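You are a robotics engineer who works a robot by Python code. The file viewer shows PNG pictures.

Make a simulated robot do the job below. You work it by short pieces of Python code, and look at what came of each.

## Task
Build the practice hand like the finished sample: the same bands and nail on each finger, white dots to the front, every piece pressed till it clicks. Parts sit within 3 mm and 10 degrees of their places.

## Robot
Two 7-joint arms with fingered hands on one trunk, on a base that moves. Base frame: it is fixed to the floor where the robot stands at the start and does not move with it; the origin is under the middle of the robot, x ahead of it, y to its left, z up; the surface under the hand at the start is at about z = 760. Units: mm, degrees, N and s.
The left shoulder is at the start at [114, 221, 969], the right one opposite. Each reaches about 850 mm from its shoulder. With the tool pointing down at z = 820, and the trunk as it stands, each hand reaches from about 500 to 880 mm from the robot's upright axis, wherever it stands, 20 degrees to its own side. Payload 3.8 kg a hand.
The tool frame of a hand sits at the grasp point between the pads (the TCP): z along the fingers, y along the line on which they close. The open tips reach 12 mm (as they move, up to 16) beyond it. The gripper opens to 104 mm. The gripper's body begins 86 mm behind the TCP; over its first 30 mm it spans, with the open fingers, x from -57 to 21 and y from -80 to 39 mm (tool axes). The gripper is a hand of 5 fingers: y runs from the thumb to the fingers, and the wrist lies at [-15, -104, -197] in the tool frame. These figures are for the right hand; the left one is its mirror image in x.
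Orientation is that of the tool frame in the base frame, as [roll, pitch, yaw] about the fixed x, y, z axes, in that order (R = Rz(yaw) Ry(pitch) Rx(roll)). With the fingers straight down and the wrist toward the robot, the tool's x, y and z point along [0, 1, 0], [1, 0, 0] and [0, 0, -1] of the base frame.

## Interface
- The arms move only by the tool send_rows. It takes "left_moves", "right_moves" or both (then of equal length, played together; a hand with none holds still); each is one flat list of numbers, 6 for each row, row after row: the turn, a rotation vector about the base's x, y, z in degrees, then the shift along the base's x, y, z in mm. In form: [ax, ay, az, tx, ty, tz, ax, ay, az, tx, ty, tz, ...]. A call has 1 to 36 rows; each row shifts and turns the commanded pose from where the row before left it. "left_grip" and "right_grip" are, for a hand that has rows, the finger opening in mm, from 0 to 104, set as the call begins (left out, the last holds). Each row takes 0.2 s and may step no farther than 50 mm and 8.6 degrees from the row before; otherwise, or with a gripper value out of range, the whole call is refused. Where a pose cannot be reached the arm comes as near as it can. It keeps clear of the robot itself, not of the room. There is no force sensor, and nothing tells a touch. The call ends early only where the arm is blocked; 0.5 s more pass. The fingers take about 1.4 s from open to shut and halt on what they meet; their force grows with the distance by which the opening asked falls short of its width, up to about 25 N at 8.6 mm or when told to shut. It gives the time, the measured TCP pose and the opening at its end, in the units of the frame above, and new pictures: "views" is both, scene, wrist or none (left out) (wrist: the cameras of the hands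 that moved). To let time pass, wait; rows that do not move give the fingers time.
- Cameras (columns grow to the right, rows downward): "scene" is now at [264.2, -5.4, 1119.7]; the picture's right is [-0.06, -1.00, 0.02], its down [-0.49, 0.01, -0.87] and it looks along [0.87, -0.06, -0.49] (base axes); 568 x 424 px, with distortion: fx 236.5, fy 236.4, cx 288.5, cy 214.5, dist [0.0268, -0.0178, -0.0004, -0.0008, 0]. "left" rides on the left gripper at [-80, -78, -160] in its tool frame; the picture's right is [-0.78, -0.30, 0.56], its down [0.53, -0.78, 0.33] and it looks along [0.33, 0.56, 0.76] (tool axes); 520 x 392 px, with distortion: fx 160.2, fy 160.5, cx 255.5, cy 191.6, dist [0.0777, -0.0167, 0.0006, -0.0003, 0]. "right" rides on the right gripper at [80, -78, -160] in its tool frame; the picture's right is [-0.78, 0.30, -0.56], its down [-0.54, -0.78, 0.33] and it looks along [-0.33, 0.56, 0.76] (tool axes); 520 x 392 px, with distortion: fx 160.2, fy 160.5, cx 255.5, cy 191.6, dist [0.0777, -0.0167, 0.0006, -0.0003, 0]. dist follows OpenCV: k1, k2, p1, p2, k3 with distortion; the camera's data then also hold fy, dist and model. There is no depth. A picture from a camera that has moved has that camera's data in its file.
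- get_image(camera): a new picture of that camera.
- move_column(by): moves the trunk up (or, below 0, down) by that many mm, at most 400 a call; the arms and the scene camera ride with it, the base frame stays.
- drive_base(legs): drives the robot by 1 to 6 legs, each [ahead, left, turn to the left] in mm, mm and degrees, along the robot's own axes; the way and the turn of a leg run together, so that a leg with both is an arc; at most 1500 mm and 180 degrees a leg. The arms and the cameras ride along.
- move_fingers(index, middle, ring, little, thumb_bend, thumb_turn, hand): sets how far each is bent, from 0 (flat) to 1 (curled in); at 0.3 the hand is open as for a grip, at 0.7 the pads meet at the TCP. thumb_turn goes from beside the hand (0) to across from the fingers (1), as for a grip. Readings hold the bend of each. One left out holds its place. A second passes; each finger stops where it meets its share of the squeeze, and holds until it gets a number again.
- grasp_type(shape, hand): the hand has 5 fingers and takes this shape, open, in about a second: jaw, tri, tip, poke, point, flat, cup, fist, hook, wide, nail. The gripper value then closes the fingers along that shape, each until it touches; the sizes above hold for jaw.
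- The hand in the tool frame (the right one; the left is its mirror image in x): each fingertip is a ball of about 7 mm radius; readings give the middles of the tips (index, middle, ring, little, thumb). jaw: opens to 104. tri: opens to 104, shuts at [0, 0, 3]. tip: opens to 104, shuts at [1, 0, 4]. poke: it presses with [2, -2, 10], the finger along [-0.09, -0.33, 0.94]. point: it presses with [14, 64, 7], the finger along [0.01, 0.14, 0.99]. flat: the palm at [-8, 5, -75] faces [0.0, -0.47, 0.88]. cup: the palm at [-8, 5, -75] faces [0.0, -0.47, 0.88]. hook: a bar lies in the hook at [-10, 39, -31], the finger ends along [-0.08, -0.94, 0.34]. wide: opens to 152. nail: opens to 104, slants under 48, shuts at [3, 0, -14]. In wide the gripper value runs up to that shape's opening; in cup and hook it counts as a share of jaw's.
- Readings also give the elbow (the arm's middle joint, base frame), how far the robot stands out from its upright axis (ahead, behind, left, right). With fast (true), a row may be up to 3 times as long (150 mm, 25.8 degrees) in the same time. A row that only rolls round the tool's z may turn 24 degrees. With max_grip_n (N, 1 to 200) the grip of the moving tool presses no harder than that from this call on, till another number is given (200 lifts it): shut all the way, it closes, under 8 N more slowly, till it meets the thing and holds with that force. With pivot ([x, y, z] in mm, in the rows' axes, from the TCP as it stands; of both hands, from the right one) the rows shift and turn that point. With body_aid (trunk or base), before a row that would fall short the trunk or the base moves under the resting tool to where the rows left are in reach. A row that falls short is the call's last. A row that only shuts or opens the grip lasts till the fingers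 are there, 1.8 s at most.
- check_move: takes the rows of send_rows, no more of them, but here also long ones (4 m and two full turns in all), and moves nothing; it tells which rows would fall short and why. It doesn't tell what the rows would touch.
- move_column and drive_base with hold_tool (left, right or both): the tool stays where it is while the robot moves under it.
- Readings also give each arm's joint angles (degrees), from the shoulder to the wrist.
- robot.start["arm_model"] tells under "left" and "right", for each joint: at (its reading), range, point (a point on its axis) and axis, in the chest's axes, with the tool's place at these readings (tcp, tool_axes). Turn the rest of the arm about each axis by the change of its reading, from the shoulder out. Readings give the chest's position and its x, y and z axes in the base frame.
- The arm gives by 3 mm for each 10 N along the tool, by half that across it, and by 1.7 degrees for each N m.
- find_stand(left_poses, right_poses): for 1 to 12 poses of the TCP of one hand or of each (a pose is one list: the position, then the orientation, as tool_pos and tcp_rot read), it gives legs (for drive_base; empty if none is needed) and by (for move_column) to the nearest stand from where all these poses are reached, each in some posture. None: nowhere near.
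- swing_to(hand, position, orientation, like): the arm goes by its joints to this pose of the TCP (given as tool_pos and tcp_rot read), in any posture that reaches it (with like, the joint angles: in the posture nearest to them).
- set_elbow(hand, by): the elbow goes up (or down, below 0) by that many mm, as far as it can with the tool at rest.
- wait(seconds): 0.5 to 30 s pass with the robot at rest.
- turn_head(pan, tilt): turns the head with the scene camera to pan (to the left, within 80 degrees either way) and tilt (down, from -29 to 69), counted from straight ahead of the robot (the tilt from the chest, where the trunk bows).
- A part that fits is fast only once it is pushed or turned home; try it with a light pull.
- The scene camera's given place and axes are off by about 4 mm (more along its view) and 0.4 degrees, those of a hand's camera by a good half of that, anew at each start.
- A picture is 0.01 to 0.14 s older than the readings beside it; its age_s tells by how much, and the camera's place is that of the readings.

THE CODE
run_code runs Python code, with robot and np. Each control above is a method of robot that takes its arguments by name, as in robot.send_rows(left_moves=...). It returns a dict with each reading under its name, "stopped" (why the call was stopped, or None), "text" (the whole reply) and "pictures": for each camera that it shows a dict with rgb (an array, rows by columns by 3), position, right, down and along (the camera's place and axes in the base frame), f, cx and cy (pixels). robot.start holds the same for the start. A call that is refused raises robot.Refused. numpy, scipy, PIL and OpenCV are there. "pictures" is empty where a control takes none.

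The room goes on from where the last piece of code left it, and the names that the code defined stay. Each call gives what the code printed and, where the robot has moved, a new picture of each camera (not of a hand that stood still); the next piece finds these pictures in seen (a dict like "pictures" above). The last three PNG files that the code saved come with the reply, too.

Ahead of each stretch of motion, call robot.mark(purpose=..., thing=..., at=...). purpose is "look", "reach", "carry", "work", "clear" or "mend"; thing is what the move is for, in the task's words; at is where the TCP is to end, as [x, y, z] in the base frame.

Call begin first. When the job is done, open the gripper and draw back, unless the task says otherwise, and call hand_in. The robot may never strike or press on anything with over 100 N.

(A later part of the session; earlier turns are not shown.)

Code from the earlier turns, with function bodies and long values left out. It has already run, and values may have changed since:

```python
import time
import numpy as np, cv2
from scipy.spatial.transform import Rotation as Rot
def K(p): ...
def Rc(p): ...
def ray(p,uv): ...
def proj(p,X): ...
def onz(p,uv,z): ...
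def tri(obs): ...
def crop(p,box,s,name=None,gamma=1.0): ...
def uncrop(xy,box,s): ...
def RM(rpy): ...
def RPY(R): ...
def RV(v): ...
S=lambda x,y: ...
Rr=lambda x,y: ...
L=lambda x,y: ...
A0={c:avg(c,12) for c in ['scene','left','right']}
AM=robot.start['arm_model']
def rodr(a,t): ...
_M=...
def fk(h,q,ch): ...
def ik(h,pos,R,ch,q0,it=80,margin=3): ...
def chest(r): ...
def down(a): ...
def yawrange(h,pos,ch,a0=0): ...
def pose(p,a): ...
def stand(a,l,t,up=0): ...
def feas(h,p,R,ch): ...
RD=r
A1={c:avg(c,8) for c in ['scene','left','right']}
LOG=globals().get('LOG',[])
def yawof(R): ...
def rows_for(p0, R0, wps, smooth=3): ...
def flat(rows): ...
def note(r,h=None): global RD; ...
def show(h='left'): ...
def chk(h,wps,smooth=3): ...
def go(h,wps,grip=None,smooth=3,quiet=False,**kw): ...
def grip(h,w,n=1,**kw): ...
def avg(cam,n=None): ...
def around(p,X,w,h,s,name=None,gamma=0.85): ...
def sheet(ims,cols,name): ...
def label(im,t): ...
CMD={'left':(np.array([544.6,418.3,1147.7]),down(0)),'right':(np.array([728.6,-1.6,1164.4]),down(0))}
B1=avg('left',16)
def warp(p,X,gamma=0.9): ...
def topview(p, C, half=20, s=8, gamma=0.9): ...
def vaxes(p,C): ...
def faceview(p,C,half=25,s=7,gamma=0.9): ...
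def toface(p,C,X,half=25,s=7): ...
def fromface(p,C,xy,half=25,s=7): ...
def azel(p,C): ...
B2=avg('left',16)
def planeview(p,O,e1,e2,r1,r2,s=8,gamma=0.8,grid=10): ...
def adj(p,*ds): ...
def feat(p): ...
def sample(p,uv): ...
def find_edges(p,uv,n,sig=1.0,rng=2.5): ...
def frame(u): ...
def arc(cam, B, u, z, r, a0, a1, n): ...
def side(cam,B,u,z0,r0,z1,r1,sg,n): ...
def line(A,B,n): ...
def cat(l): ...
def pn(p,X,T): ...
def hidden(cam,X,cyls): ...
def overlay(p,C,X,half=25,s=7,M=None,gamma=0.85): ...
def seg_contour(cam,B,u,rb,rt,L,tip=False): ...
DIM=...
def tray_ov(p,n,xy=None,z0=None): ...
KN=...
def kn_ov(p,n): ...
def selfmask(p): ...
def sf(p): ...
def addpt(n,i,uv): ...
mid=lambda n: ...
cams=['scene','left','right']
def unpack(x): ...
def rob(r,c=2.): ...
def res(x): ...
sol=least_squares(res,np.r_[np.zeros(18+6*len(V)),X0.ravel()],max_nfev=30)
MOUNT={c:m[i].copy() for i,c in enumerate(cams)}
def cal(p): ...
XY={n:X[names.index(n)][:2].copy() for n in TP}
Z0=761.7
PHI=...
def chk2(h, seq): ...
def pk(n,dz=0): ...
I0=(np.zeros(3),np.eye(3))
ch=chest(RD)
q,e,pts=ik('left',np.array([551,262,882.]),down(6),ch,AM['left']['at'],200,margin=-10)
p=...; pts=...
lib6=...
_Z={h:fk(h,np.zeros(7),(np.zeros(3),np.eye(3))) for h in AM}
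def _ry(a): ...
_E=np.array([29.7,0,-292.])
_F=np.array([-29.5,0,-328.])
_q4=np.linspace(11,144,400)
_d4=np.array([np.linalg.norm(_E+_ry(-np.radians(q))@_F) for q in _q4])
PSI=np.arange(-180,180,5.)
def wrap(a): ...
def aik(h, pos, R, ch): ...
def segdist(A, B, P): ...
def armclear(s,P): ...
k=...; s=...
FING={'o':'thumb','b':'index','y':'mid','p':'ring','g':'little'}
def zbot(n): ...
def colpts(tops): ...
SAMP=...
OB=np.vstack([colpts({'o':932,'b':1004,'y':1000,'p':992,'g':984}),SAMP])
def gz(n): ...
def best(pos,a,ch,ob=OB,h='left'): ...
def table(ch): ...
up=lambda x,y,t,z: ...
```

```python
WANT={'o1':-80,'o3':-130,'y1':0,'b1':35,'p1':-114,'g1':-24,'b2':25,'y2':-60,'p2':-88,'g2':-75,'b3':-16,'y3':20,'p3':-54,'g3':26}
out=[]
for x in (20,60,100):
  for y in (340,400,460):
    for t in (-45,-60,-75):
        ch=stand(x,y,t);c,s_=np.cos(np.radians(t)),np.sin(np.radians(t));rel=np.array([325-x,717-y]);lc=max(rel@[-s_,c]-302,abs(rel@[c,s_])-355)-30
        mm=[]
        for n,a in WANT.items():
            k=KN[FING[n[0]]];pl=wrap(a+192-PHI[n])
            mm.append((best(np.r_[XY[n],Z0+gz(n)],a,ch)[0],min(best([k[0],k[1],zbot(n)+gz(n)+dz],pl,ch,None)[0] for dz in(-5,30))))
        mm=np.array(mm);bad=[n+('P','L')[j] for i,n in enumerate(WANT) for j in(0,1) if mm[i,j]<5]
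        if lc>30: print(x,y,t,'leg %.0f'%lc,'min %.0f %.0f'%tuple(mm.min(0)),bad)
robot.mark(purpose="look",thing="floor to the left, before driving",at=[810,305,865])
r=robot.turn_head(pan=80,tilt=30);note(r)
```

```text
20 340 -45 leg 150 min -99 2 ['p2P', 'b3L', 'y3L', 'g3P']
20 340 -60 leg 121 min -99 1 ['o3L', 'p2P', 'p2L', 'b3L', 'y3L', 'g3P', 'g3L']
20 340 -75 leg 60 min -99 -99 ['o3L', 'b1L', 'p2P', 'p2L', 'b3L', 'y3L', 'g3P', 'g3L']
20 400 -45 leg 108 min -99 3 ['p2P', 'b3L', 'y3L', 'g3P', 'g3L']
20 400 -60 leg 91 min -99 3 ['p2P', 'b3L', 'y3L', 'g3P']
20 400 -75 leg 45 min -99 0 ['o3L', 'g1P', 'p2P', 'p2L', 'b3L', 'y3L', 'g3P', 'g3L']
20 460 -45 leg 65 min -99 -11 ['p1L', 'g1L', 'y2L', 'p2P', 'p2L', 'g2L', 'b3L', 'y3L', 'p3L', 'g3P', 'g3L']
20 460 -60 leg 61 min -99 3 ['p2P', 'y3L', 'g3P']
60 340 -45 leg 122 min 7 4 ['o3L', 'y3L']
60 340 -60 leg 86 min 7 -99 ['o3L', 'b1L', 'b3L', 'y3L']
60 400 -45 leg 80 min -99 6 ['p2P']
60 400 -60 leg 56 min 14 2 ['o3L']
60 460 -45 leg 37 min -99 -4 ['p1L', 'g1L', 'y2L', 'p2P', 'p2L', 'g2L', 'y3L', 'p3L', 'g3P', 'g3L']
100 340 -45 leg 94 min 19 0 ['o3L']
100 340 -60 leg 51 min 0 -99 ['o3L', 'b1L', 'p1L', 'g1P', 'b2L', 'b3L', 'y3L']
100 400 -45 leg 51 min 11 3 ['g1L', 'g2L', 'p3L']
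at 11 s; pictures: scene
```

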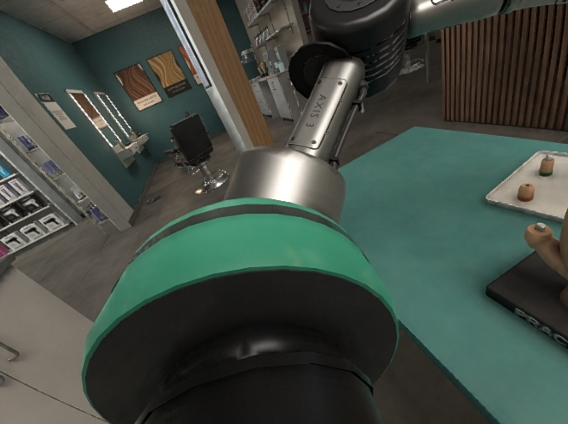

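```python
C1=avg('scene');p=cal(C1);print(p['position'])
for uv in [(10,258),(0,272),(95,315),(0,372),(95,415),(5,350),(60,290),(130,228),(70,228),(268,150)]:
    d=ray(p,uv);print(uv,'az %.0f el %.0f'%(np.degrees(np.arctan2(d[1],d[0])),np.degrees(np.arcsin(d[2]))),onz(p,uv,0),onz(p,uv,900))
def pano(p,a0,a1,e0,e1,s):
    az=np.radians(np.arange(a0,a1,-1/s));el=np.radians(np.arange(e1,e0,-1/s))
    X=p['position']+1000*np.stack([np.cos(el)[:,None]*np.cos(az)[None],np.cos(el)[:,None]*np.sin(az)[None],np.sin(el)[:,None]+0*az[None]],-1)
    return warp(p,X,0.7)
sheet([pano(q,180,60,-75,0,6) for q in (p,cal(B2),cal(B1),cal(A0['left']))],2,'a.png')
```

```text
[ 297.74   87.66 1116.89]
(10, 258) az 141 el -9 [-5030.2  4441.      0. ] [-736.9   933.04  900.  ]
(0, 272) az 143 el -10 [-4723.83  3888.34     0.  ] [-677.41  825.72  900.  ]
(95, 315) az 140 el -25 [-1586.4   1653.95     0.  ] [-68.15 391.82 900.  ]
(0, 372) az 153 el -21 [-2355.4   1442.65     0.  ] [-217.48  350.79  900.  ]
(95, 415) az 153 el -35 [-1111.08   815.03     0.  ] [ 24.16 228.91 900.  ]
(5, 350) az 150 el -19 [-2537.12  1697.14     0.  ] [-252.77  400.21  900.  ]
(60, 290) az 140 el -18 [-2415.76  2343.33     0.  ] [-229.2   525.69  900.  ]
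(130, 228) az 125 el -16 [-1959.75  3261.48     0.  ] [-140.65  703.99  900.  ]
(70, 228) az 132 el -10 [-3839.55  4627.74     0.  ] [-505.69  969.3   900.  ]
(268, 150) az 91 el -16 [ 259.75 4047.39    0.  ] [290.36 856.6  900.  ]
at 11 s; pictures: a.png
```

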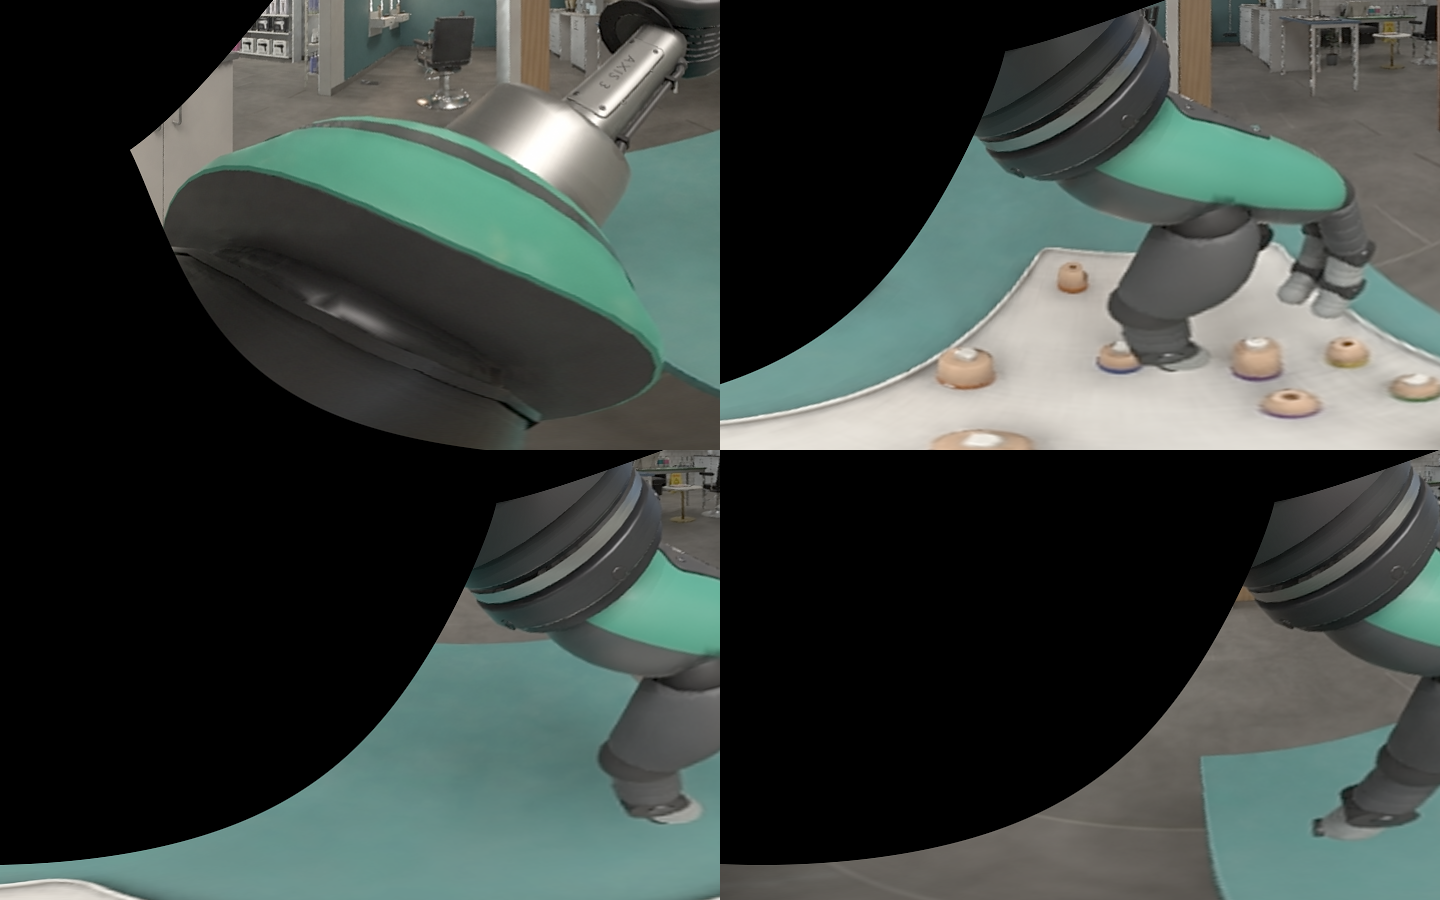

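```python
p=cal(A0['scene'])
for b,t in [((402,185),(418,121)),((452,217),(468,130))]:
    F_=onz(p,b,0);d=ray(p,t);D_=np.linalg.norm((F_-p['position'])[:2]);print(F_,p['position'][2]+d[2]/np.linalg.norm(d[:2])*D_)
for st in [(70,400,-52)]:
    print(st);table(stand(*st))
x,y,t=st;c,s_=np.cos(np.radians(t)),np.sin(np.radians(t));rel=np.array([325-x,717-y]);print(rel@[-s_,c]-302-30)
# path of one arc: way and turn run together
def arcpose(x0,y0,t0,leg,f):
    th=np.radians(leg[2])*f;k=np.radians(leg[2])
    A_=np.array([[np.sin(th),-(1-np.cos(th))],[1-np.cos(th),np.sin(th)]])/k
    d=RV([0,0,t0])[:2,:2]@A_@np.array(leg[:2]);return x0+d[0],y0+d[1],t0+leg[2]*f
print(RD['robot x, y, heading'])
```

```text
[ 2985.3  -1649.71     0.  ] 760.7519148113643
[ 2170.9  -1750.89     0.  ] 793.851439677088
(70, 400, -52)
       -180  -120  -60   0     60    120       -180  -120  -60   0     60    120   
o1  106###################.....####AA.#####    ############.......AAAAAAA..AAAAA###
o3 -140A######################AAAAAAAAAAAA#    #############.....AAAAAAAA...AAAAA##
b1   35##############################A...A#    #################AAAAAAAA.......AA##
b2   25##############################AA.A##    #################AAAAAAA..........A#
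b3  164.....###################............    ################AAAAAAA............A
y1  174.......####################b........    ##################AAAAAA.........A##
y2  -60....####################............    #################AAAAAA............A
y3 -160.....#########################A.....    #################AAAAAA.............
p1 -114.A#############################AA...    ###################AAAAA.........###
p2   92.........################...........    ###################AAAA............#
p3  -54...###########################A.....    ##################AAAA..............
g1  -24AA############################AAAAAA    ######################A..........###
g2  -75......#######################.......    #####################A............##
g3 -154.#########################..........    ###################AAA.............#
64.1074298479478
[116.9, -1.4, 0.2]
at 11 s; pictures: none, as the robot has not moved
```

```python
x0,y0,t0=RD['robot x, y, heading'];k=np.radians(-52-t0)
A_=RV([0,0,t0])[:2,:2]@np.array([[np.sin(k),-(1-np.cos(k))],[1-np.cos(k),np.sin(k)]])/k
leg=np.linalg.solve(A_,[70-x0,400-y0]);print(leg)
robot.mark(purpose="reach",thing="orange base segment of the thumb",at=[810,305,865])
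r=robot.drive_base(legs=[[float(leg[0]),float(leg[1]),float(np.degrees(k))]],hold_tool='left');note(r);print(r['text'])
r=robot.turn_head(pan=46,tilt=14);note(r);show()
```

```text
[-225.23  352.67]
clock: 20.5
left_tool_pos: [813.9, 323.9, 865.6]
left_tcp_rot: [-179.7, 0.1, 136.3]
left_opening: 43.9
left_shape: tri
left_bend: [0.53, 0.53, 0.95, 0.96, 0.53, 1.0]
left_fingertips: [[-8.6, 29.1, 3.9], [8.7, 29.2, 4.0], [25.2, -7.5, -55.2], [37.4, -8.5, -61.4], [0.0, -29.9, 2.8]]
left_joint angles: [-8.0, 114.7, 29.4, 94.5, 77.0, -100.3, 111.4]
left_elbow: [573.1, 552.7, 1076.3]
right_tool_pos: [457.6, -67.3, 1163.8]
right_tcp_rot: [-179.9, 0.0, 39.0]
right_opening: 103.7
right_shape: jaw
right_bend: [0.3, 0.3, 0.3, 0.3, 0.3, 0.97]
right_fingertips: [[5.7, 57.9, 3.2], [-11.3, 59.1, 4.2], [-28.3, 58.9, 0.2], [-42.8, 57.5, -18.4], [-0.8, -59.4, 1.9]]
right_joint angles: [146.5, 3.7, -68.0, 49.0, -106.2, 105.0, -137.3]
right_elbow: [128.8, 4.1, 1148.3]
trunk travel left (down, up): [-76.0, 380.0]
robot x, y, heading: [74.1, 408.0, -50.8]
stands out: [685.0, 353.0, 586.0, 338.0]
chest position: [125.4, 347.5, 984.2]
chest axes: [[0.5855, -0.7229, -0.367], [0.777, 0.6295, -0.0005], [0.2314, -0.2849, 0.9302]]
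head pan, tilt: [80.1, 30.0]
left t 21.9 pos [813.7 323.7 865.9] yaw 46.3 err [ 3.7 18.7  0.9] rot [-0.35  0.07  1.3 ] open 43.9 stopped None
   q [-8.0, 114.7, 29.4, 94.5, 77.0, -100.3, 111.4] elbow [573.1, 552.7, 1076.3] chest [125.1, 347.3, 984.3]
   tips [[-8.6, 29.1, 3.9], [8.7, 29.2, 4.0], [25.2, -7.5, -55.2], [37.4, -8.5, -61.4], [0.0, -29.9, 2.8]] [0.53, 0.53, 0.95, 0.96, 0.53, 1.0]
at 22 s; pictures: scene, right, left
```

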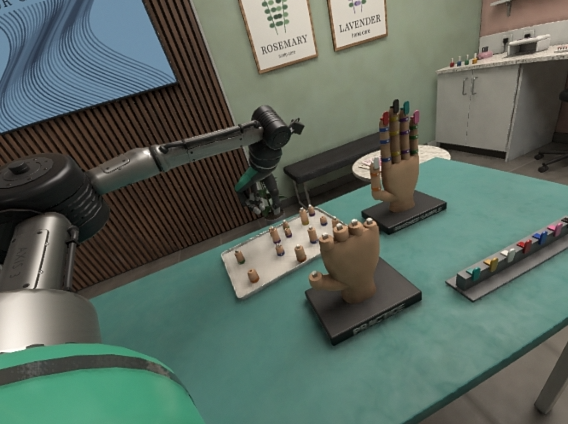

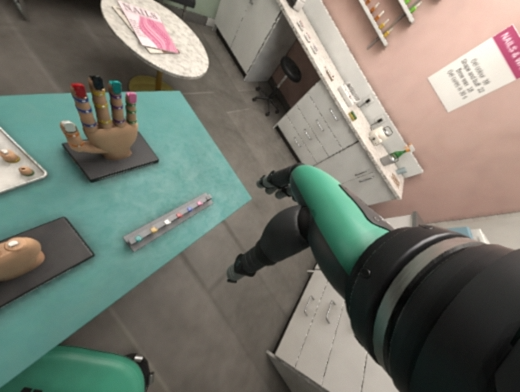

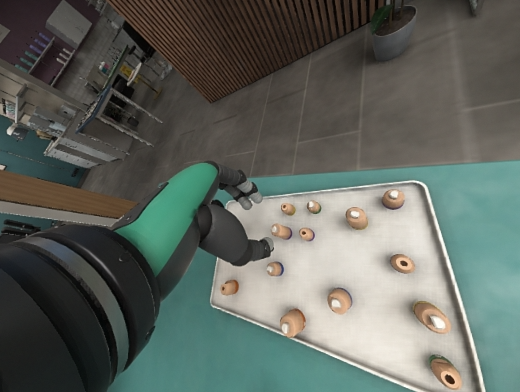

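```python
CMD['left']=(np.array([813.8,323.8,865.7]),down(46.3));CMD['right']=(np.array(RD['right_tool_pos']),RM(RD['right_tcp_rot']))
D1={c:avg(c) for c in ['scene','left','right']}
lib7=r'''
class Fit:
    def __init__(s): s.x={};s.pr={};s.views=[];s.blocks=[];s.extra=[]
    def par(s,n,v,sig,mean=None):
        v=np.array(v,float).ravel();s.x[n]=v.copy();s.pr[n]=(v.copy() if mean is None else np.array(mean,float),np.ones(len(v))*sig)
    def view(s,p,sig=(.8,.8,.8,.12,.12,.12),d0=None):
        feat(p);i=len(s.views);s.views.append(p);s.par('v%d'%i,np.zeros(6) if d0 is None else d0,np.array(sig),np.zeros(6));return i
    def cam(s,i,dv=0):
        p=s.views[i];return adj(p,s.x.get('m'+p['cam'],MOUNT[p['cam']]),s.x['v%d'%i]+dv)
    def add(s,i,f,pars,occ=None,mask=None,tag='',w=1.,gmin=3.): s.blocks.append(dict(i=i,f=f,pars=pars,occ=occ,mask=mask,tag=tag,w=w,gmin=gmin))
    def solve(s,sigs=(1.5,1.2,1.0,.8,.7,.7),c=0.35):
        off={};n=0
        for k,v in s.x.items(): off[k]=n;n+=len(v)
        for sg in sigs:
            H=np.zeros((n,n));g=np.zeros(n)
            for k,(m,sd) in s.pr.items():
                ii=off[k]+np.arange(len(m));H[ii,ii]+=1/sd**2;g[ii]+=(s.x[k]-m)/sd**2
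            Q=[s.cam(i) for i in range(len(s.views))];eps=np.array([.05,.05,.05,.01,.01,.01])
            QD=[[s.cam(i,np.eye(6)[j]*eps[j]) for j in range(6)] for i in range(len(s.views))]
            for b in s.blocks:
                i=b['i'];q=Q[i];a=[s.x[k] for k in b['pars']];X,T=b['f'](q['position'],*a)
                c_=(X-q['position'])@Rc(q).T;vis=(c_[:,2]>0)&(np.hypot(c_[:,0],c_[:,1])<1.9*c_[:,2])
                uv,nn=pn(q,X,T);uv=np.nan_to_num(uv);nn=np.nan_to_num(nn)
                if b['occ'] is not None: vis&=~hidden(q['position'],X,b['occ'])
                if b['mask'] is not None:
                    u=np.clip(np.round(uv).astype(int),0,np.array(b['mask'].shape[::-1])-1);vis&=b['mask'][u[:,1],u[:,0]]>0
                b['X']=X[vis];b['M']=np.zeros((0,2));b['r']=np.zeros(0)
                if not vis.any(): continue
                M,st=find_edges(q,uv,nn,sg,max(1.5,2*sg));ok=vis&(st>b['gmin'])
                if not ok.any(): continue
                r=((uv-M)*nn).sum(1)[ok];b['M']=M[ok];b['r']=r
                J=[];idx=[]
                Jv=[((proj(QD[i][j],X)-uv)*nn).sum(1)[ok]/eps[j] for j in range(6)]
                for k in ['v%d'%i,'m'+q['cam']]:
                    if k in s.x: J+=Jv;idx+=list(off[k]+np.arange(6))
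                for ai,k in enumerate(b['pars']):
                    for j in range(len(a[ai])):
                        a2=[v.copy() for v in a];a2[ai][j]+=0.02
                        J.append(((proj(q,b['f'](q['position'],*a2)[0])-uv)*nn).sum(1)[ok]/0.02);idx.append(off[k]+j)
                J=np.array(J).T;cc=c*sg/0.7;w=b['w']*np.clip(st[ok]/12,0.25,1)/(1+(r/cc)**2)/0.4**2
                H[np.ix_(idx,idx)]+=J.T@(w[:,None]*J);g[idx]+=J.T@(w*r)
            for f,pars in s.extra:
                a=[s.x[k] for k in pars];r=f(*a);J=[];idx=[]
                for ai,k in enumerate(pars):
                    for j in range(len(a[ai])):
                        a2=[v.copy() for v in a];a2[ai][j]+=0.02;J.append((f(*a2)-r)/0.02);idx.append(off[k]+j)
                J=np.array(J).T;H[np.ix_(idx,idx)]+=J.T@J;g[idx]+=J.T@r
            dx=-np.linalg.solve(H,g)
            for k in s.x: s.x[k]=s.x[k]+dx[off[k]:off[k]+len(s.x[k])]
        s.C=np.linalg.inv(H);s.off=off;s.sd={k:np.sqrt(np.diag(s.C))[off[k]:off[k]+len(s.x[k])] for k in s.x}
    def ov(s,i,C,half=25,sc=7,tags=None,text=''):
        bs=[b for b in s.blocks if b['i']==i and(tags is None or b['tag'] in tags)]
        X=np.vstack([b['X'] for b in bs]+[np.zeros((0,3))]);M=np.vstack([b['M'] for b in bs]+[np.zeros((0,2))])
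        return label(overlay(s.cam(i),C,X,half,sc,M),text)
UP=np.array([0,0,1.])
def f_tray(n): return lambda cam,xy,z0,dim: seg_contour(cam,np.r_[xy,z0],UP,*dim,n[1]=='3')
def f_kn(cam,k): return arc(cam,k[:3],UP,-.4,k[3],0,345,24)
def f_box(cam,b):
    c,s_=np.cos(np.radians(b[2])),np.sin(np.radians(b[2]));e1=np.array([c,s_,0]);e2=np.array([-s_,c,0]);O=np.array([b[0],b[1],b[5]])
    P_=[O+i*b[3]/2*e1+j*b[4]/2*e2 for i,j in[(-1,-1),(1,-1),(1,1),(-1,1)]]
    return cat([line(P_[k],P_[(k+1)%4],14) for k in range(4)])
def palm_cyls():
    k=KN['mid'];e=np.array([0.208,-0.978]);c=np.array(k[:2])+12.3*e;o=[]
    for l in(-36,-18,0,18,34): o.append((*(c+l*e),830,903,18))
    for l in(-14,0,14): o.append((*(c+l*e),770,835,20))
    for l,z in((-68,852),(-55,838),(-42,830)): o.append((*(c+l*e),z-26,z,13))
    return o
def darkmask(p,grow=2):
    # grey and black robot parts, near the hand only
    return selfmask(p)
'''
open('lib7.py','w').write(lib7); exec(lib7)
VV=[A0['scene'],A0['left'],A0['right'],A1['scene'],A1['left'],A1['right'],B1,B2,D1['scene'],D1['left'],D1['right']]
d0=[d[i] for i in (0,1,2,3,4,5,6,8)]+[None]*3
G=Fit()
for c,sg in zip(cams,([3,3,4,.3,.3,.3],[2,2,2.5,.2,.2,.2],[2,2,2.5,.2,.2,.2])): G.par('m'+c,MOUNT[c],np.array(sg)*0.4)
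G.par('z0',[Z0],1.5)
for n in PHI: G.par('xy'+n,XY[n],3);G.par('dim'+n,DIM[n],np.array([.5,.7,.3 if n[1]!='3' else 1]))
for f in KN: G.par('K'+f,KN[f],np.array([2,2,2,1]))
G.par('box',[564.4,194.8,12.2,104,167.5,776],np.array([2,2,1,3,3,1.5]))
cy={n:(*XY[n],Z0,Z0+DIM[n][2]+3,DIM[n][0]+.5) for n in PHI};kc={f:(k[0],k[1],k[2]-20,k[2],k[3]+.5) for f,k in KN.items()};pegs=[(k[0],k[1],k[2],k[2]+7,5) for k in KN.values()]
for p,dd in zip(VV,d0):
    i=G.view(p,d0=dd);mk=selfmask(p)
    for n in PHI: G.add(i,f_tray(n),['xy'+n,'z0','dim'+n],[v for m_,v in cy.items() if m_!=n]+palm_cyls()+list(kc.values())+pegs,mk,n)
    for f in KN: G.add(i,f_kn,['K'+f],[v for g_,v in kc.items() if g_!=f]+pegs,mk,f)
    G.add(i,f_box,['box'],palm_cyls()+list(kc.values()),mk,'box')
t=time.time();G.solve((2,2,1.5,1.2,1,.8,.7,.7,.7));print(time.time()-t)
for k,v in G.x.items(): print(k,v,end=' | ' if k[:2]=='xy' else '\n')
sheet([G.ov(i,np.r_[G.x['xy'+n],Z0+DIM[n][2]/2],28,5,text=n) for i,ns in[(8,['o1','b1','y1','g1','o3']),(6,['y1','p1','p3','g2','b2']),(9,['o1','b1','y2','b3','p2'])] for n in ns]+[G.ov(i,G.x['K'+f][:3],20,7,text=f) for i in (8,4) for f in KN],5,'a.png')
```

```text
Traceback (most recent call last):
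  File "code25", line 77, in <module>
    d0=[d[i] for i in (0,1,2,3,4,5,6,8)]+[None]*3
        ~^^^
IndexError: index 3 is out of bounds for axis 0 with size 3
at 22 s; pictures: none, as the robot has not moved
```

```python
dv=unpack(sol.x)[1]
d0=[dv[i] for i in (0,1,2,3,4,5,6,8)]+[None]*3
G=Fit()
for c,sg in zip(cams,([3,3,4,.3,.3,.3],[2,2,2.5,.2,.2,.2],[2,2,2.5,.2,.2,.2])): G.par('m'+c,MOUNT[c],np.array(sg)*0.4)
G.par('z0',[Z0],1.5)
for n in PHI: G.par('xy'+n,XY[n],3);G.par('dim'+n,DIM[n],np.array([.5,.7,.3 if n[1]!='3' else 1]))
for f in KN: G.par('K'+f,KN[f],np.array([2,2,2,1]))
G.par('box',[564.4,194.8,12.2,104,167.5,776],np.array([2,2,1,3,3,1.5]))
cy={n:(*XY[n],Z0,Z0+DIM[n][2]+3,DIM[n][0]+.5) for n in PHI};kc={f:(k[0],k[1],k[2]-20,k[2],k[3]+.5) for f,k in KN.items()};pegs=[(k[0],k[1],k[2],k[2]+7,5) for k in KN.values()]
for p,dd in zip(VV,d0):
    i=G.view(p,d0=dd);mk=selfmask(p)
    for n in PHI: G.add(i,f_tray(n),['xy'+n,'z0','dim'+n],[v for m_,v in cy.items() if m_!=n]+palm_cyls()+list(kc.values())+pegs,mk,n)
    for f in KN: G.add(i,f_kn,['K'+f],[v for g_,v in kc.items() if g_!=f]+pegs,mk,f)
    G.add(i,f_box,['box'],palm_cyls()+list(kc.values()),mk,'box')
t=time.time();G.solve((2,2,1.5,1.2,1,.8,.7,.7,.7));print(time.time()-t)
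for k,v in G.x.items(): print(k,v,end=' | ' if k[:2]=='xy' else '\n')
sheet([G.ov(i,np.r_[G.x['xy'+n],Z0+DIM[n][2]/2],28,5,text=n) for i,ns in[(8,['o1','b1','y1','g1','o3']),(6,['y1','p1','p3','g2','b2']),(9,['o1','b1','y2','b3','p2'])] for n in ns]+[G.ov(i,G.x['K'+f][:3],20,7,text=f) for i in (8,4) for f in KN],5,'a.png')
```

```text
<string>:26: RuntimeWarning: invalid value encountered in cast
8.373820781707764
mscene [ 0.42  0.69 -4.4  -0.06  0.43 -0.19]
mleft [ 1.94  0.77 -0.36 -0.21  0.3  -0.01]
mright [ 0.59  0.59 -2.75  0.2  -0.09 -0.01]
z0 [761.9]
xyo1 [710.8  276.76] | dimo1 [11.37  9.95 36.54]
xyo3 [688.27 392.82] | dimo3 [10.6   0.   27.98]
xyb1 [764.26 234.5 ] | dimb1 [10.53  9.13 39.48]
xyb2 [753.6  324.13] | dimb2 [ 9.96  8.61 24.65]
xyb3 [828.67 191.1 ] | dimb3 [ 9.4   0.   24.09]
xyy1 [861.27 238.42] | dimy1 [10.59  9.36 44.58]
xyy2 [791.92 166.51] | dimy2 [10.08  8.84 28.72]
xyy3 [849.78 336.38] | dimy3 [ 9.43  0.   26.07]
xyp1 [810.55 329.47] | dimp1 [10.29  8.88 41.81]
xyp2 [897.33 210.76] | dimp2 [ 9.63  8.42 26.59]
xyp3 [821.04 294.12] | dimp3 [ 9.02  0.   24.72]
xyg1 [768.56 428.47] | dimg1 [ 9.76  8.28 32.61]
xyg2 [864.26 296.88] | dimg2 [ 9.11  7.82 20.63]
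xyg3 [755.13 152.42] | dimg3 [ 8.53  0.   22.21]
Kthumb [550.27 261.24 854.7   10.38]
Kindex [556.64 231.09 914.86   9.67]
Kmid [561.93 206.37 919.94  10.07]
Kring [566.98 181.72 915.87   9.61]
Klittle [571.95 157.13 907.08   8.96]
box [564.91 193.71  11.81 107.99 168.31 777.21]
v0 [ 0.02  0.18  0.24  0.04 -0.03 -0.05]
v1 [-0.95 -0.02 -0.82 -0.03  0.04  0.04]
v2 [-0.54  0.62  0.08 -0.02  0.01  0.14]
v3 [ 0.31  0.27  0.04  0.01  0.02 -0.  ]
v4 [-0.4   0.37 -0.68 -0.08  0.13  0.06]
v5 [-0.89 -0.13  0.76 -0.05  0.07  0.06]
v6 [ 0.15 -0.01  0.81  0.02 -0.02  0.05]
v7 [ 0.56 -0.45  0.35  0.    0.04 -0.03]
v8 [-0.33 -0.45 -0.72 -0.04  0.02 -0.03]
v9 [ 0.36 -0.07  0.3   0.02  0.01 -0.03]
v10 [ 0.35 -0.   -0.16  0.18 -0.06 -0.24]
at 22 s; pictures: a.png
```

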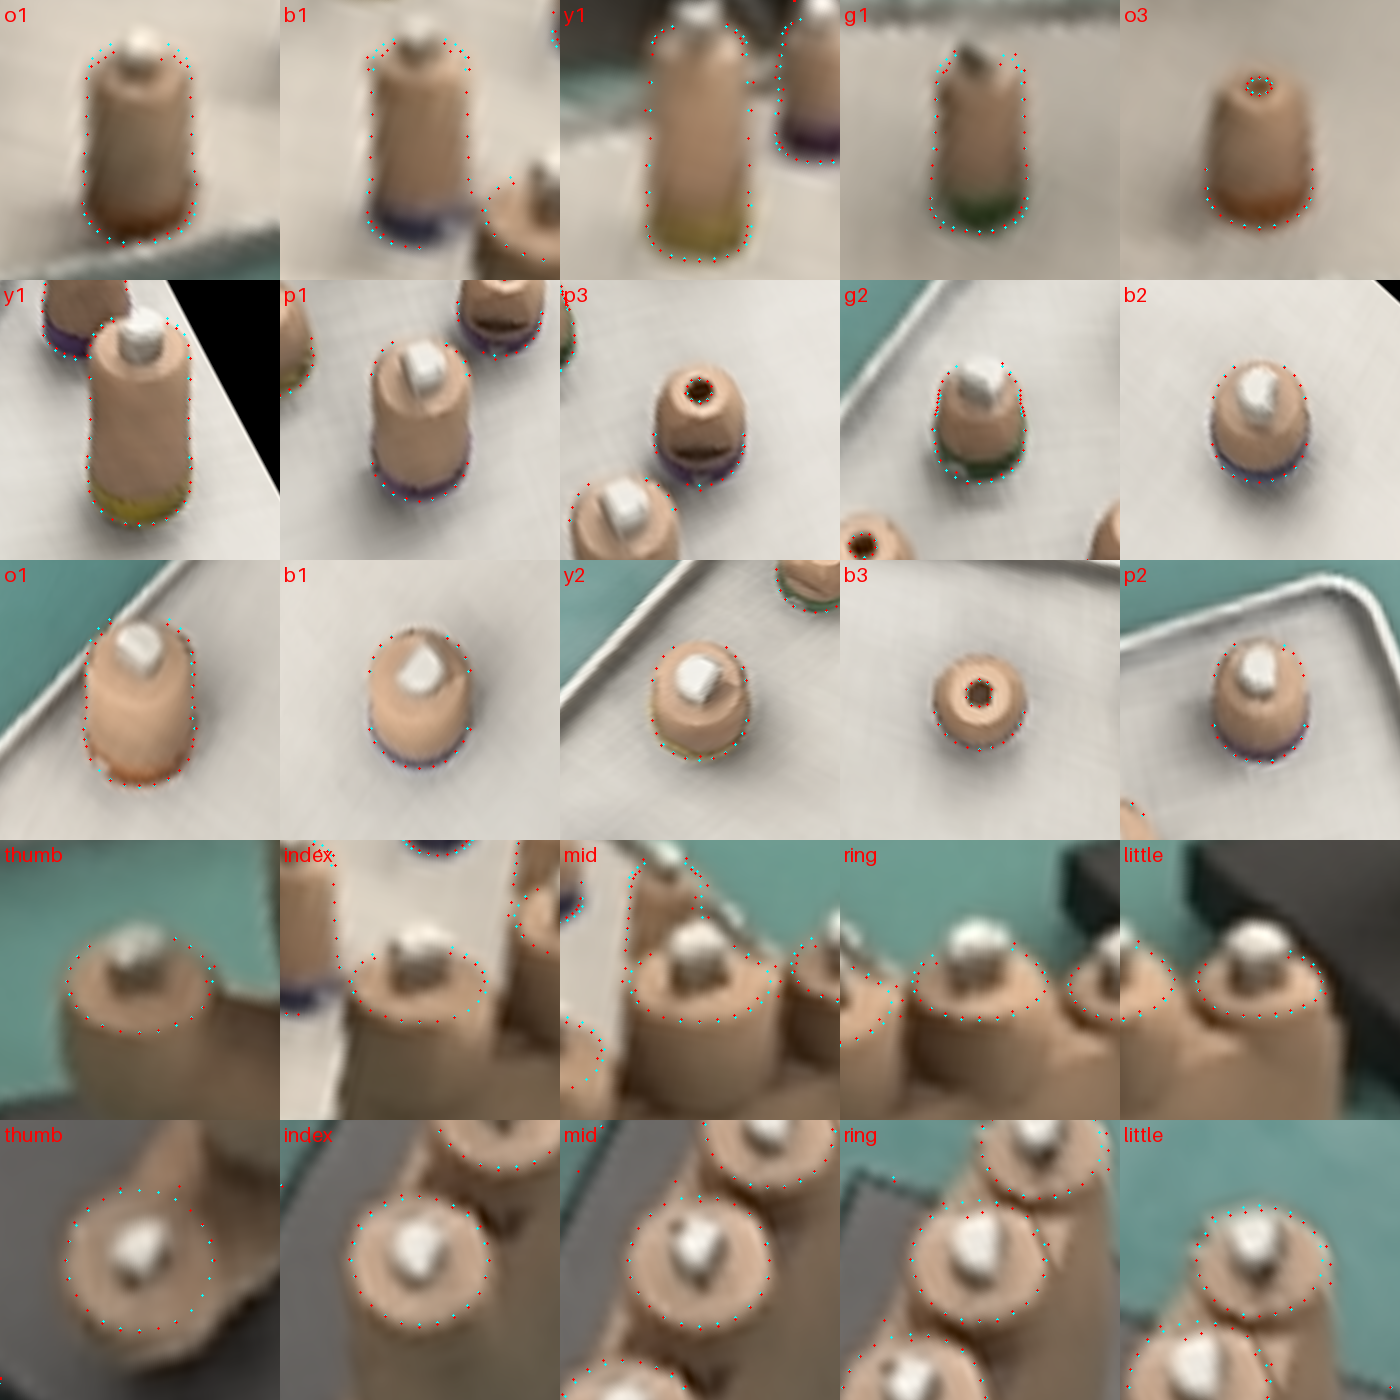

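```python
for c in cams: MOUNT[c]=G.x['m'+c].copy()
Z0=float(G.x['z0'][0]);BOX=G.x['box'].copy()
LEN={'o1':36.9,'b1':39.9,'b2':25,'y1':45,'y2':29.1,'p1':42.1,'p2':27,'g1':33,'g2':21,'o3':28.5,'b3':24.2,'y3':26.2,'p3':25,'g3':22.5}
for n in PHI: XY[n]=G.x['xy'+n].copy();DIM[n]=list(G.x['dim'+n])
for f in KN: KN[f]=list(G.x['K'+f])
def zbot(n): return KN[FING[n[0]]][2]+sum(LEN[m] for m in LEN if m[0]==n[0] and m[1]<n[1])
ONTRAY=list(PHI);PLACED=[]
def track(h,wps,smooth=3,ob=None):
    # follow the path with the least joint change; report clearance of the arm and joint margins
    rows,pp,rr=rows_for(*CMD[h],wps,smooth);q=np.array(RD[h+'_joint angles']);ch=chest(RD);cl=[];mg=[]
    if ob is None: ob=np.vstack([colpts({f:max([KN[FING[f]][2]+7]+[zbot(n)+LEN[n]+7 for n in PLACED if n[0]==f]) for f in FING}),SAMP])
    for p,R in zip(pp,rr):
        q,e,pts=ik(h,p,R,ch,q,30,margin=2)
        s=dict(E=pts[3][None],W=pts[5],S=pts[1]);cl.append(armclear(s,ob)[0]);mg.append(e)
    print('   model: arm clearance %.0f, ik err %.1f, q end'%(min(cl),max(mg)),np.round(q),'elbow',np.round(pts[3]))
def plan(h,wps,smooth=3):
    rows,pp,rr=rows_for(*CMD[h],wps,smooth)
    t=robot.check_move(**{h+'_moves':flat(rows[:36])})['text'];ok='every row is in reach' in t
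    print(len(rows),'rows:',' / '.join(l for l in t.split('\n') if 'fingertips' not in l));track(h,wps,smooth);return ok
def tcp_for(C,a,off=(0,0.8)):
    return np.array(C,float)-down(a)@np.array([off[0],off[1],0])
a=104;Tp=tcp_for([*XY['o1'],824],a)
w=[(Tp+[0,0,25],down(a-8)),(Tp,down(a),20)]
robot.mark(purpose="reach",thing="orange base segment of the thumb",at=list(map(float,Tp-[0,0,34])))
if plan('left',w):
    go('left',w,grip=36)
    E1=avg('left');E1s=avg('scene')
```

```text
10 rows: every row is in reach
   model: arm clearance 98, ik err 0.2, q end [ -19.  137.   23.   85.  122. -106.  170.] elbow [ 572.  447. 1120.]
left t 24.4 pos [710.9 276.7 824.1] yaw 104.0 err [-0.1   0.72  0.1 ] rot [-0.07 -0.12 -0.  ] open 34.1 stopped None
   q [-20.6, 135.3, 26.3, 85.6, 120.1, -107.2, 171.1] elbow [574.0, 452.4, 1110.2] chest [125.3, 347.2, 983.8]
   tips [[-7.8, 25.1, 4.0], [8.3, 24.5, 3.8], [24.9, -7.0, -56.3], [35.6, -8.3, -62.4], [0.1, -26.1, 2.8]] [0.56, 0.56, 0.95, 0.96, 0.57, 1.0]
at 24 s; pictures: scene, left
```

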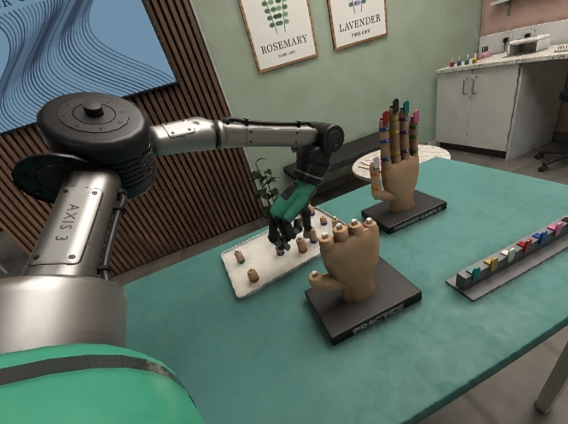

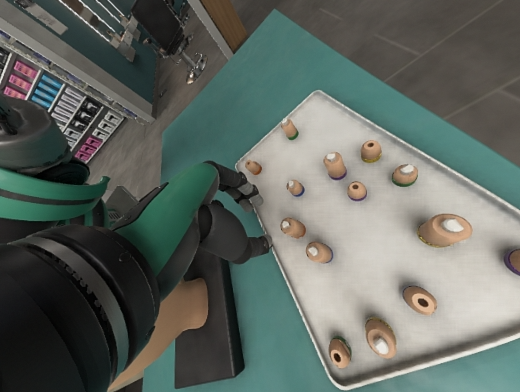

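```python
lib8=r'''
def tool_of(p,h='left'):
    r=p['read'];return np.array(r[h+'_tool_pos'],float),RM(r[h+'_tcp_rot'])
def true_tool(p,q,h='left'):
    # tool pose that goes with the localised camera q of picture p
    c=adj(p,MOUNT[p['cam']]);t,R=tool_of(p,h);dR=Rc(q).T@Rc(c);return q['position']+dR@(t-c['position']),dR@R
def tip_cyls(t,R,r,h='left'):
    T_=np.array(r[h+'_fingertips'])[[0,1,4]];o=[]
    for x in T_:
        sg=np.sign(x[1])
        for dy,dz,rad in[(0,0,8),(6,-8,9),(12,-17,10.5),(20,-30,12),(26,-45,14)]:
            c=t+R@(x+[0,sg*dy,dz]);o.append((c[0],c[1],c[2]-rad*.85,c[2]+rad*.85,rad))
    return o
def static_blocks(F,i,p,occ=[],near=None):
    mk=selfmask(p) if p['cam']!='scene' else None
    cy={n:(*XY[n],Z0,Z0+DIM[n][2]+3,DIM[n][0]+.5) for n in ONTRAY}
    col={f:(k[0],k[1],k[2]-20,max([k[2]]+[zbot(n)+LEN[n] for n in PLACED if FING[n[0]]==f]),k[3]+.5) for f,k in KN.items()}
    pg=[(c[0],c[1],c[3],c[3]+7,5) for c in col.values()]
    if near!='hand':
        for n in ONTRAY: F.add(i,(lambda n:lambda cam:f_tray(n)(cam,XY[n],[Z0],DIM[n]))(n),[],[v for m_,v in cy.items() if m_!=n]+palm_cyls()+list(col.values())+pg+occ,mk,n)
    for f in KN:
        oc=[v for g_,v in col.items() if g_!=f]+occ
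        mine=[n for n in PLACED if FING[n[0]]==f]
        if not mine: F.add(i,(lambda f:lambda cam:f_kn(cam,np.array(KN[f])))(f),[],oc+pg,mk,f)
        for n in mine: F.add(i,(lambda n,top:lambda cam:placed_contour(cam,n,top))(n,n==max(mine)),[],oc+([(col[f][0],col[f][1],col[f][3],col[f][3]+7,5)] if n[1]!='3' else []),mk,n)
    F.add(i,lambda cam:f_box(cam,BOX),[],palm_cyls()+list(col.values())+occ,mk,'box')
def placed_contour(cam,n,top,B=None,u=None):
    k=KN[FING[n[0]]];B=np.array([k[0],k[1],zbot(n)]) if B is None else B;u=UP if u is None else u;rb,rt,L=DIM[n]
    l=[arc(cam,B,u,0.6,rb,-70,70,9),arc(cam,B,u,BANDTOP,rb,-70,70,9)]
    for sg in(-1,1):
        l.append(side(cam,B,u,2,rb,7,rb,sg,2))
        if n[1]!='3': l.append(side(cam,B,u,10,rb-.4,L-3,rt,sg,6))
    if top and n[1]!='3': l.append(arc(cam,B,u,L-.4,rt,0,340,18))
    if top and n[1]=='3': l.append(arc(cam,B,u,L,2.5,0,324,10))
    return cat(l)
BANDTOP=7.6
def localize(p,h='left',near=None,sigs=(1.5,1.2,1,.8,.7,.7)):
    F=Fit();i=F.view(p);t,R=tool_of(p,h);static_blocks(F,i,p,tip_cyls(t,R,p['read'],h),near);F.solve(sigs);return F,F.cam(0)
def ballpts(q,C,r=7,n=20):
    d,a,b,D=vaxes(q,C);t=np.linspace(0,2*np.pi,n,endpoint=False);return C+r*(np.cos(t)[:,None]*a+np.sin(t)[:,None]*b)
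def tipspts(q,t,R,r,h='left'): return np.vstack([ballpts(q,t+R@np.array(x)) for x in np.array(r[h+'_fingertips'])[[0,1,4]]])
'''
open('lib8.py','w').write(lib8); exec(lib8)
F,q=localize(E1);t,R=true_tool(E1,q);print(F.x['v0'],t,t-CMD['left'][0],yawof(R))
Fs,qs=localize(E1s);print(Fs.x['v0'])
sheet([overlay(q,t+[0,0,-10],np.vstack([tipspts(q,t,R,RD)]+[b['X'] for b in F.blocks if b['tag']=='o1']),45,8),overlay(qs,t+[0,0,-10],np.vstack([tipspts(qs,t,R,RD)]+[b['X'] for b in Fs.blocks if b['tag']=='o1']),45,8)],2,'a.png')
sheet([label(faceview(q,np.r_[XY[n],Z0+LEN[n]/2+2],24,7),'%s %.0f %.0f'%(n,*azel(q,np.r_[XY[n],Z0+5]))) for n in ['o1','b1','b3','y1','y2','y3','p1','p3','g2','g3','g1','o3']],4,'b.png')
```

```text
[ 0.53 -0.19  0.12  0.09  0.11 -0.1 ] [711.78 277.1  823.6 ] [ 0.79  1.12 -0.4 ] 103.98881262416869
[-0.03 -0.59 -0.66 -0.05 -0.   -0.06]
at 24 s; pictures: a.png, b.png
```

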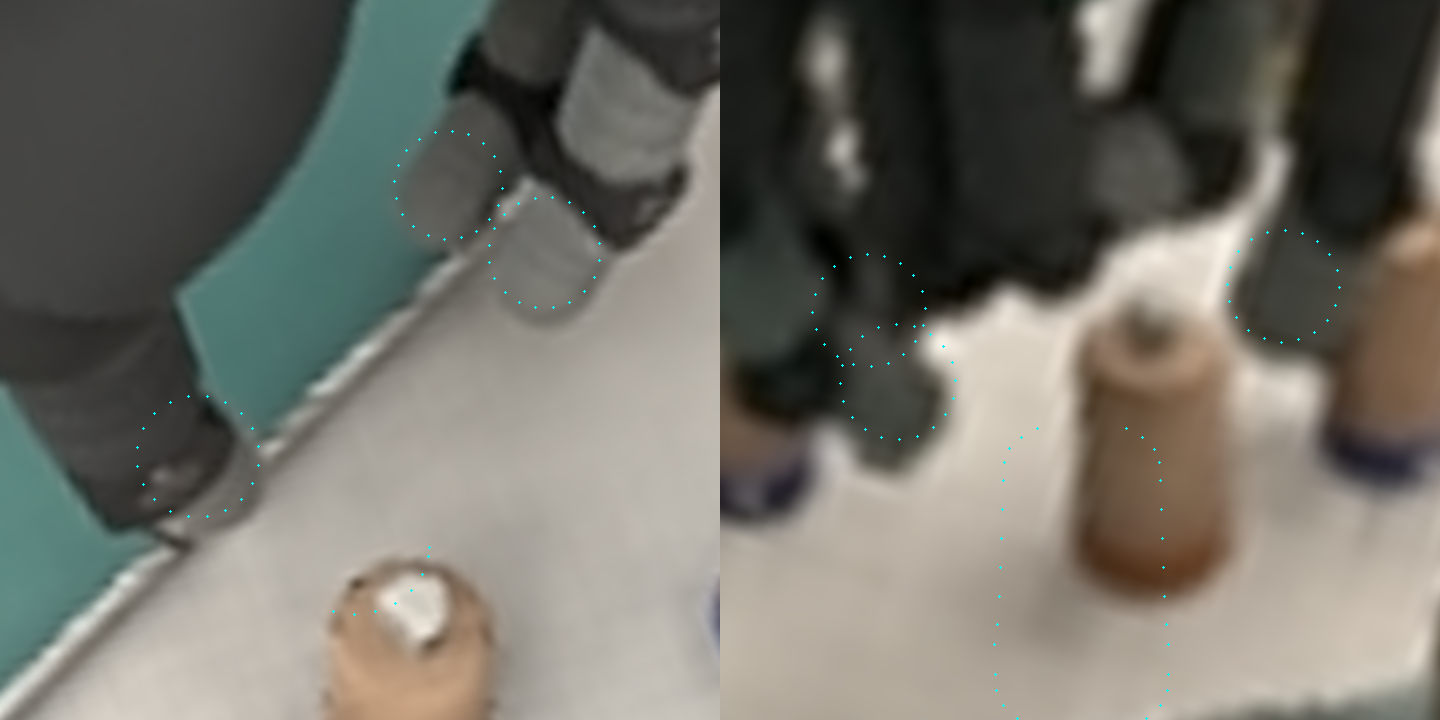

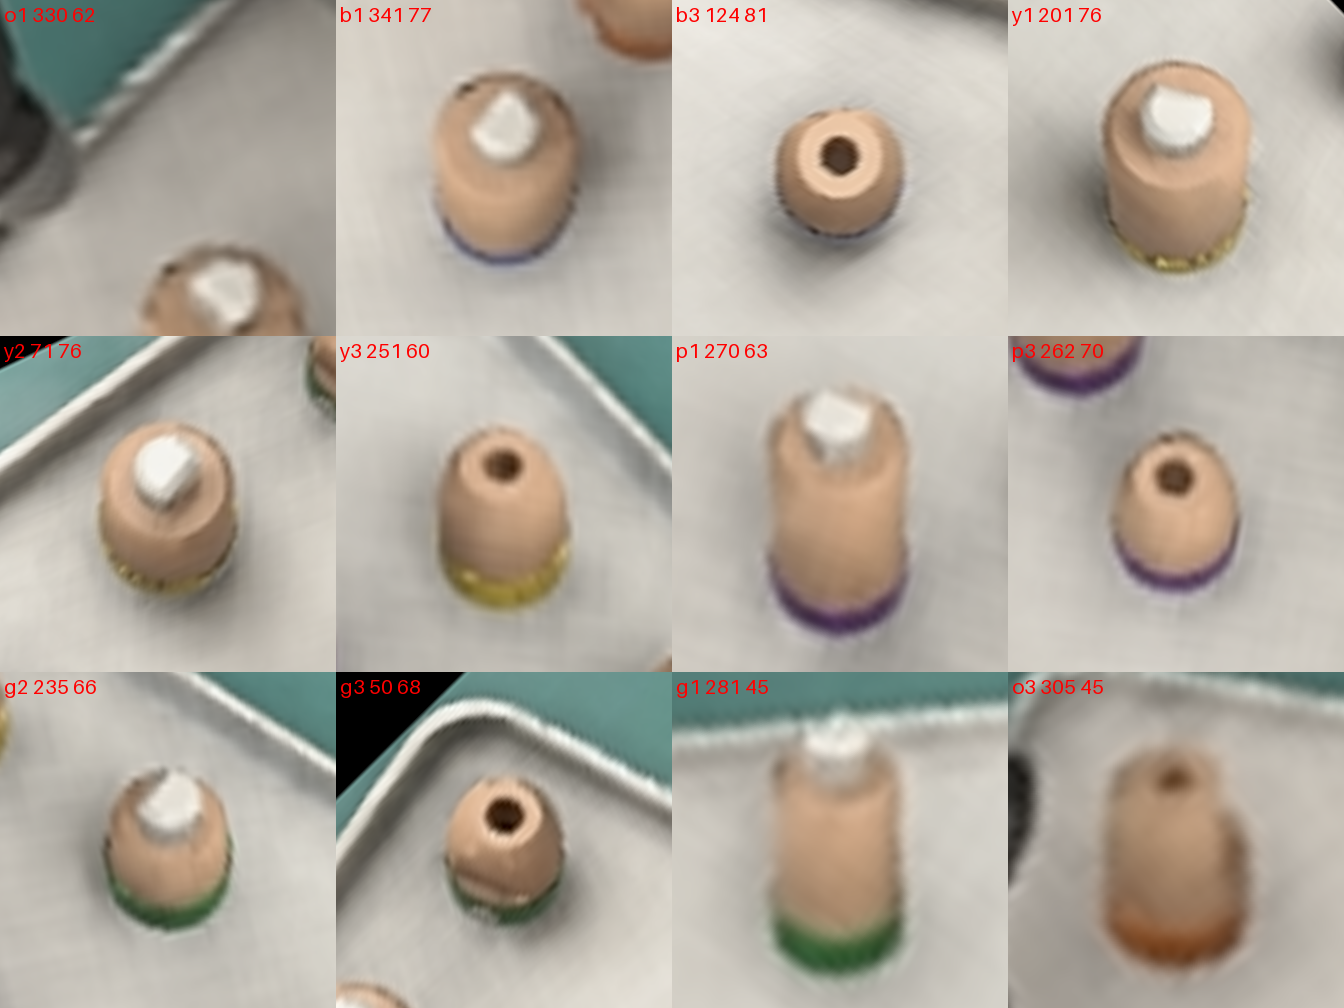

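```python
C_=t+[0,0,-10]
print(tri([(q,fromface(q,C_,(413,605),45,8)),(qs,fromface(qs,C_,(1150-720,305),45,8))]))
qd=G.cam(8)
sheet([faceview(qd,(730,270,790),70,5),faceview(qs,(730,270,790),70,5),topview(G.cam(9),(740,270,800),70,5),topview(q,(740,270,800),70,5)],2,'a.png')
E2=avg('left');E2s=avg('scene');print(np.abs(E2['rgb']-E1['rgb'])[200:270,270:340].max(),E1['age_s'],E2['age_s'])
```

```text
(array([739.58, 268.22, 802.88]), [array([-0. , -0.2]), array([ 0.1, -0. ])])
3.800003 0.047 0.047
at 24 s; pictures: a.png
```

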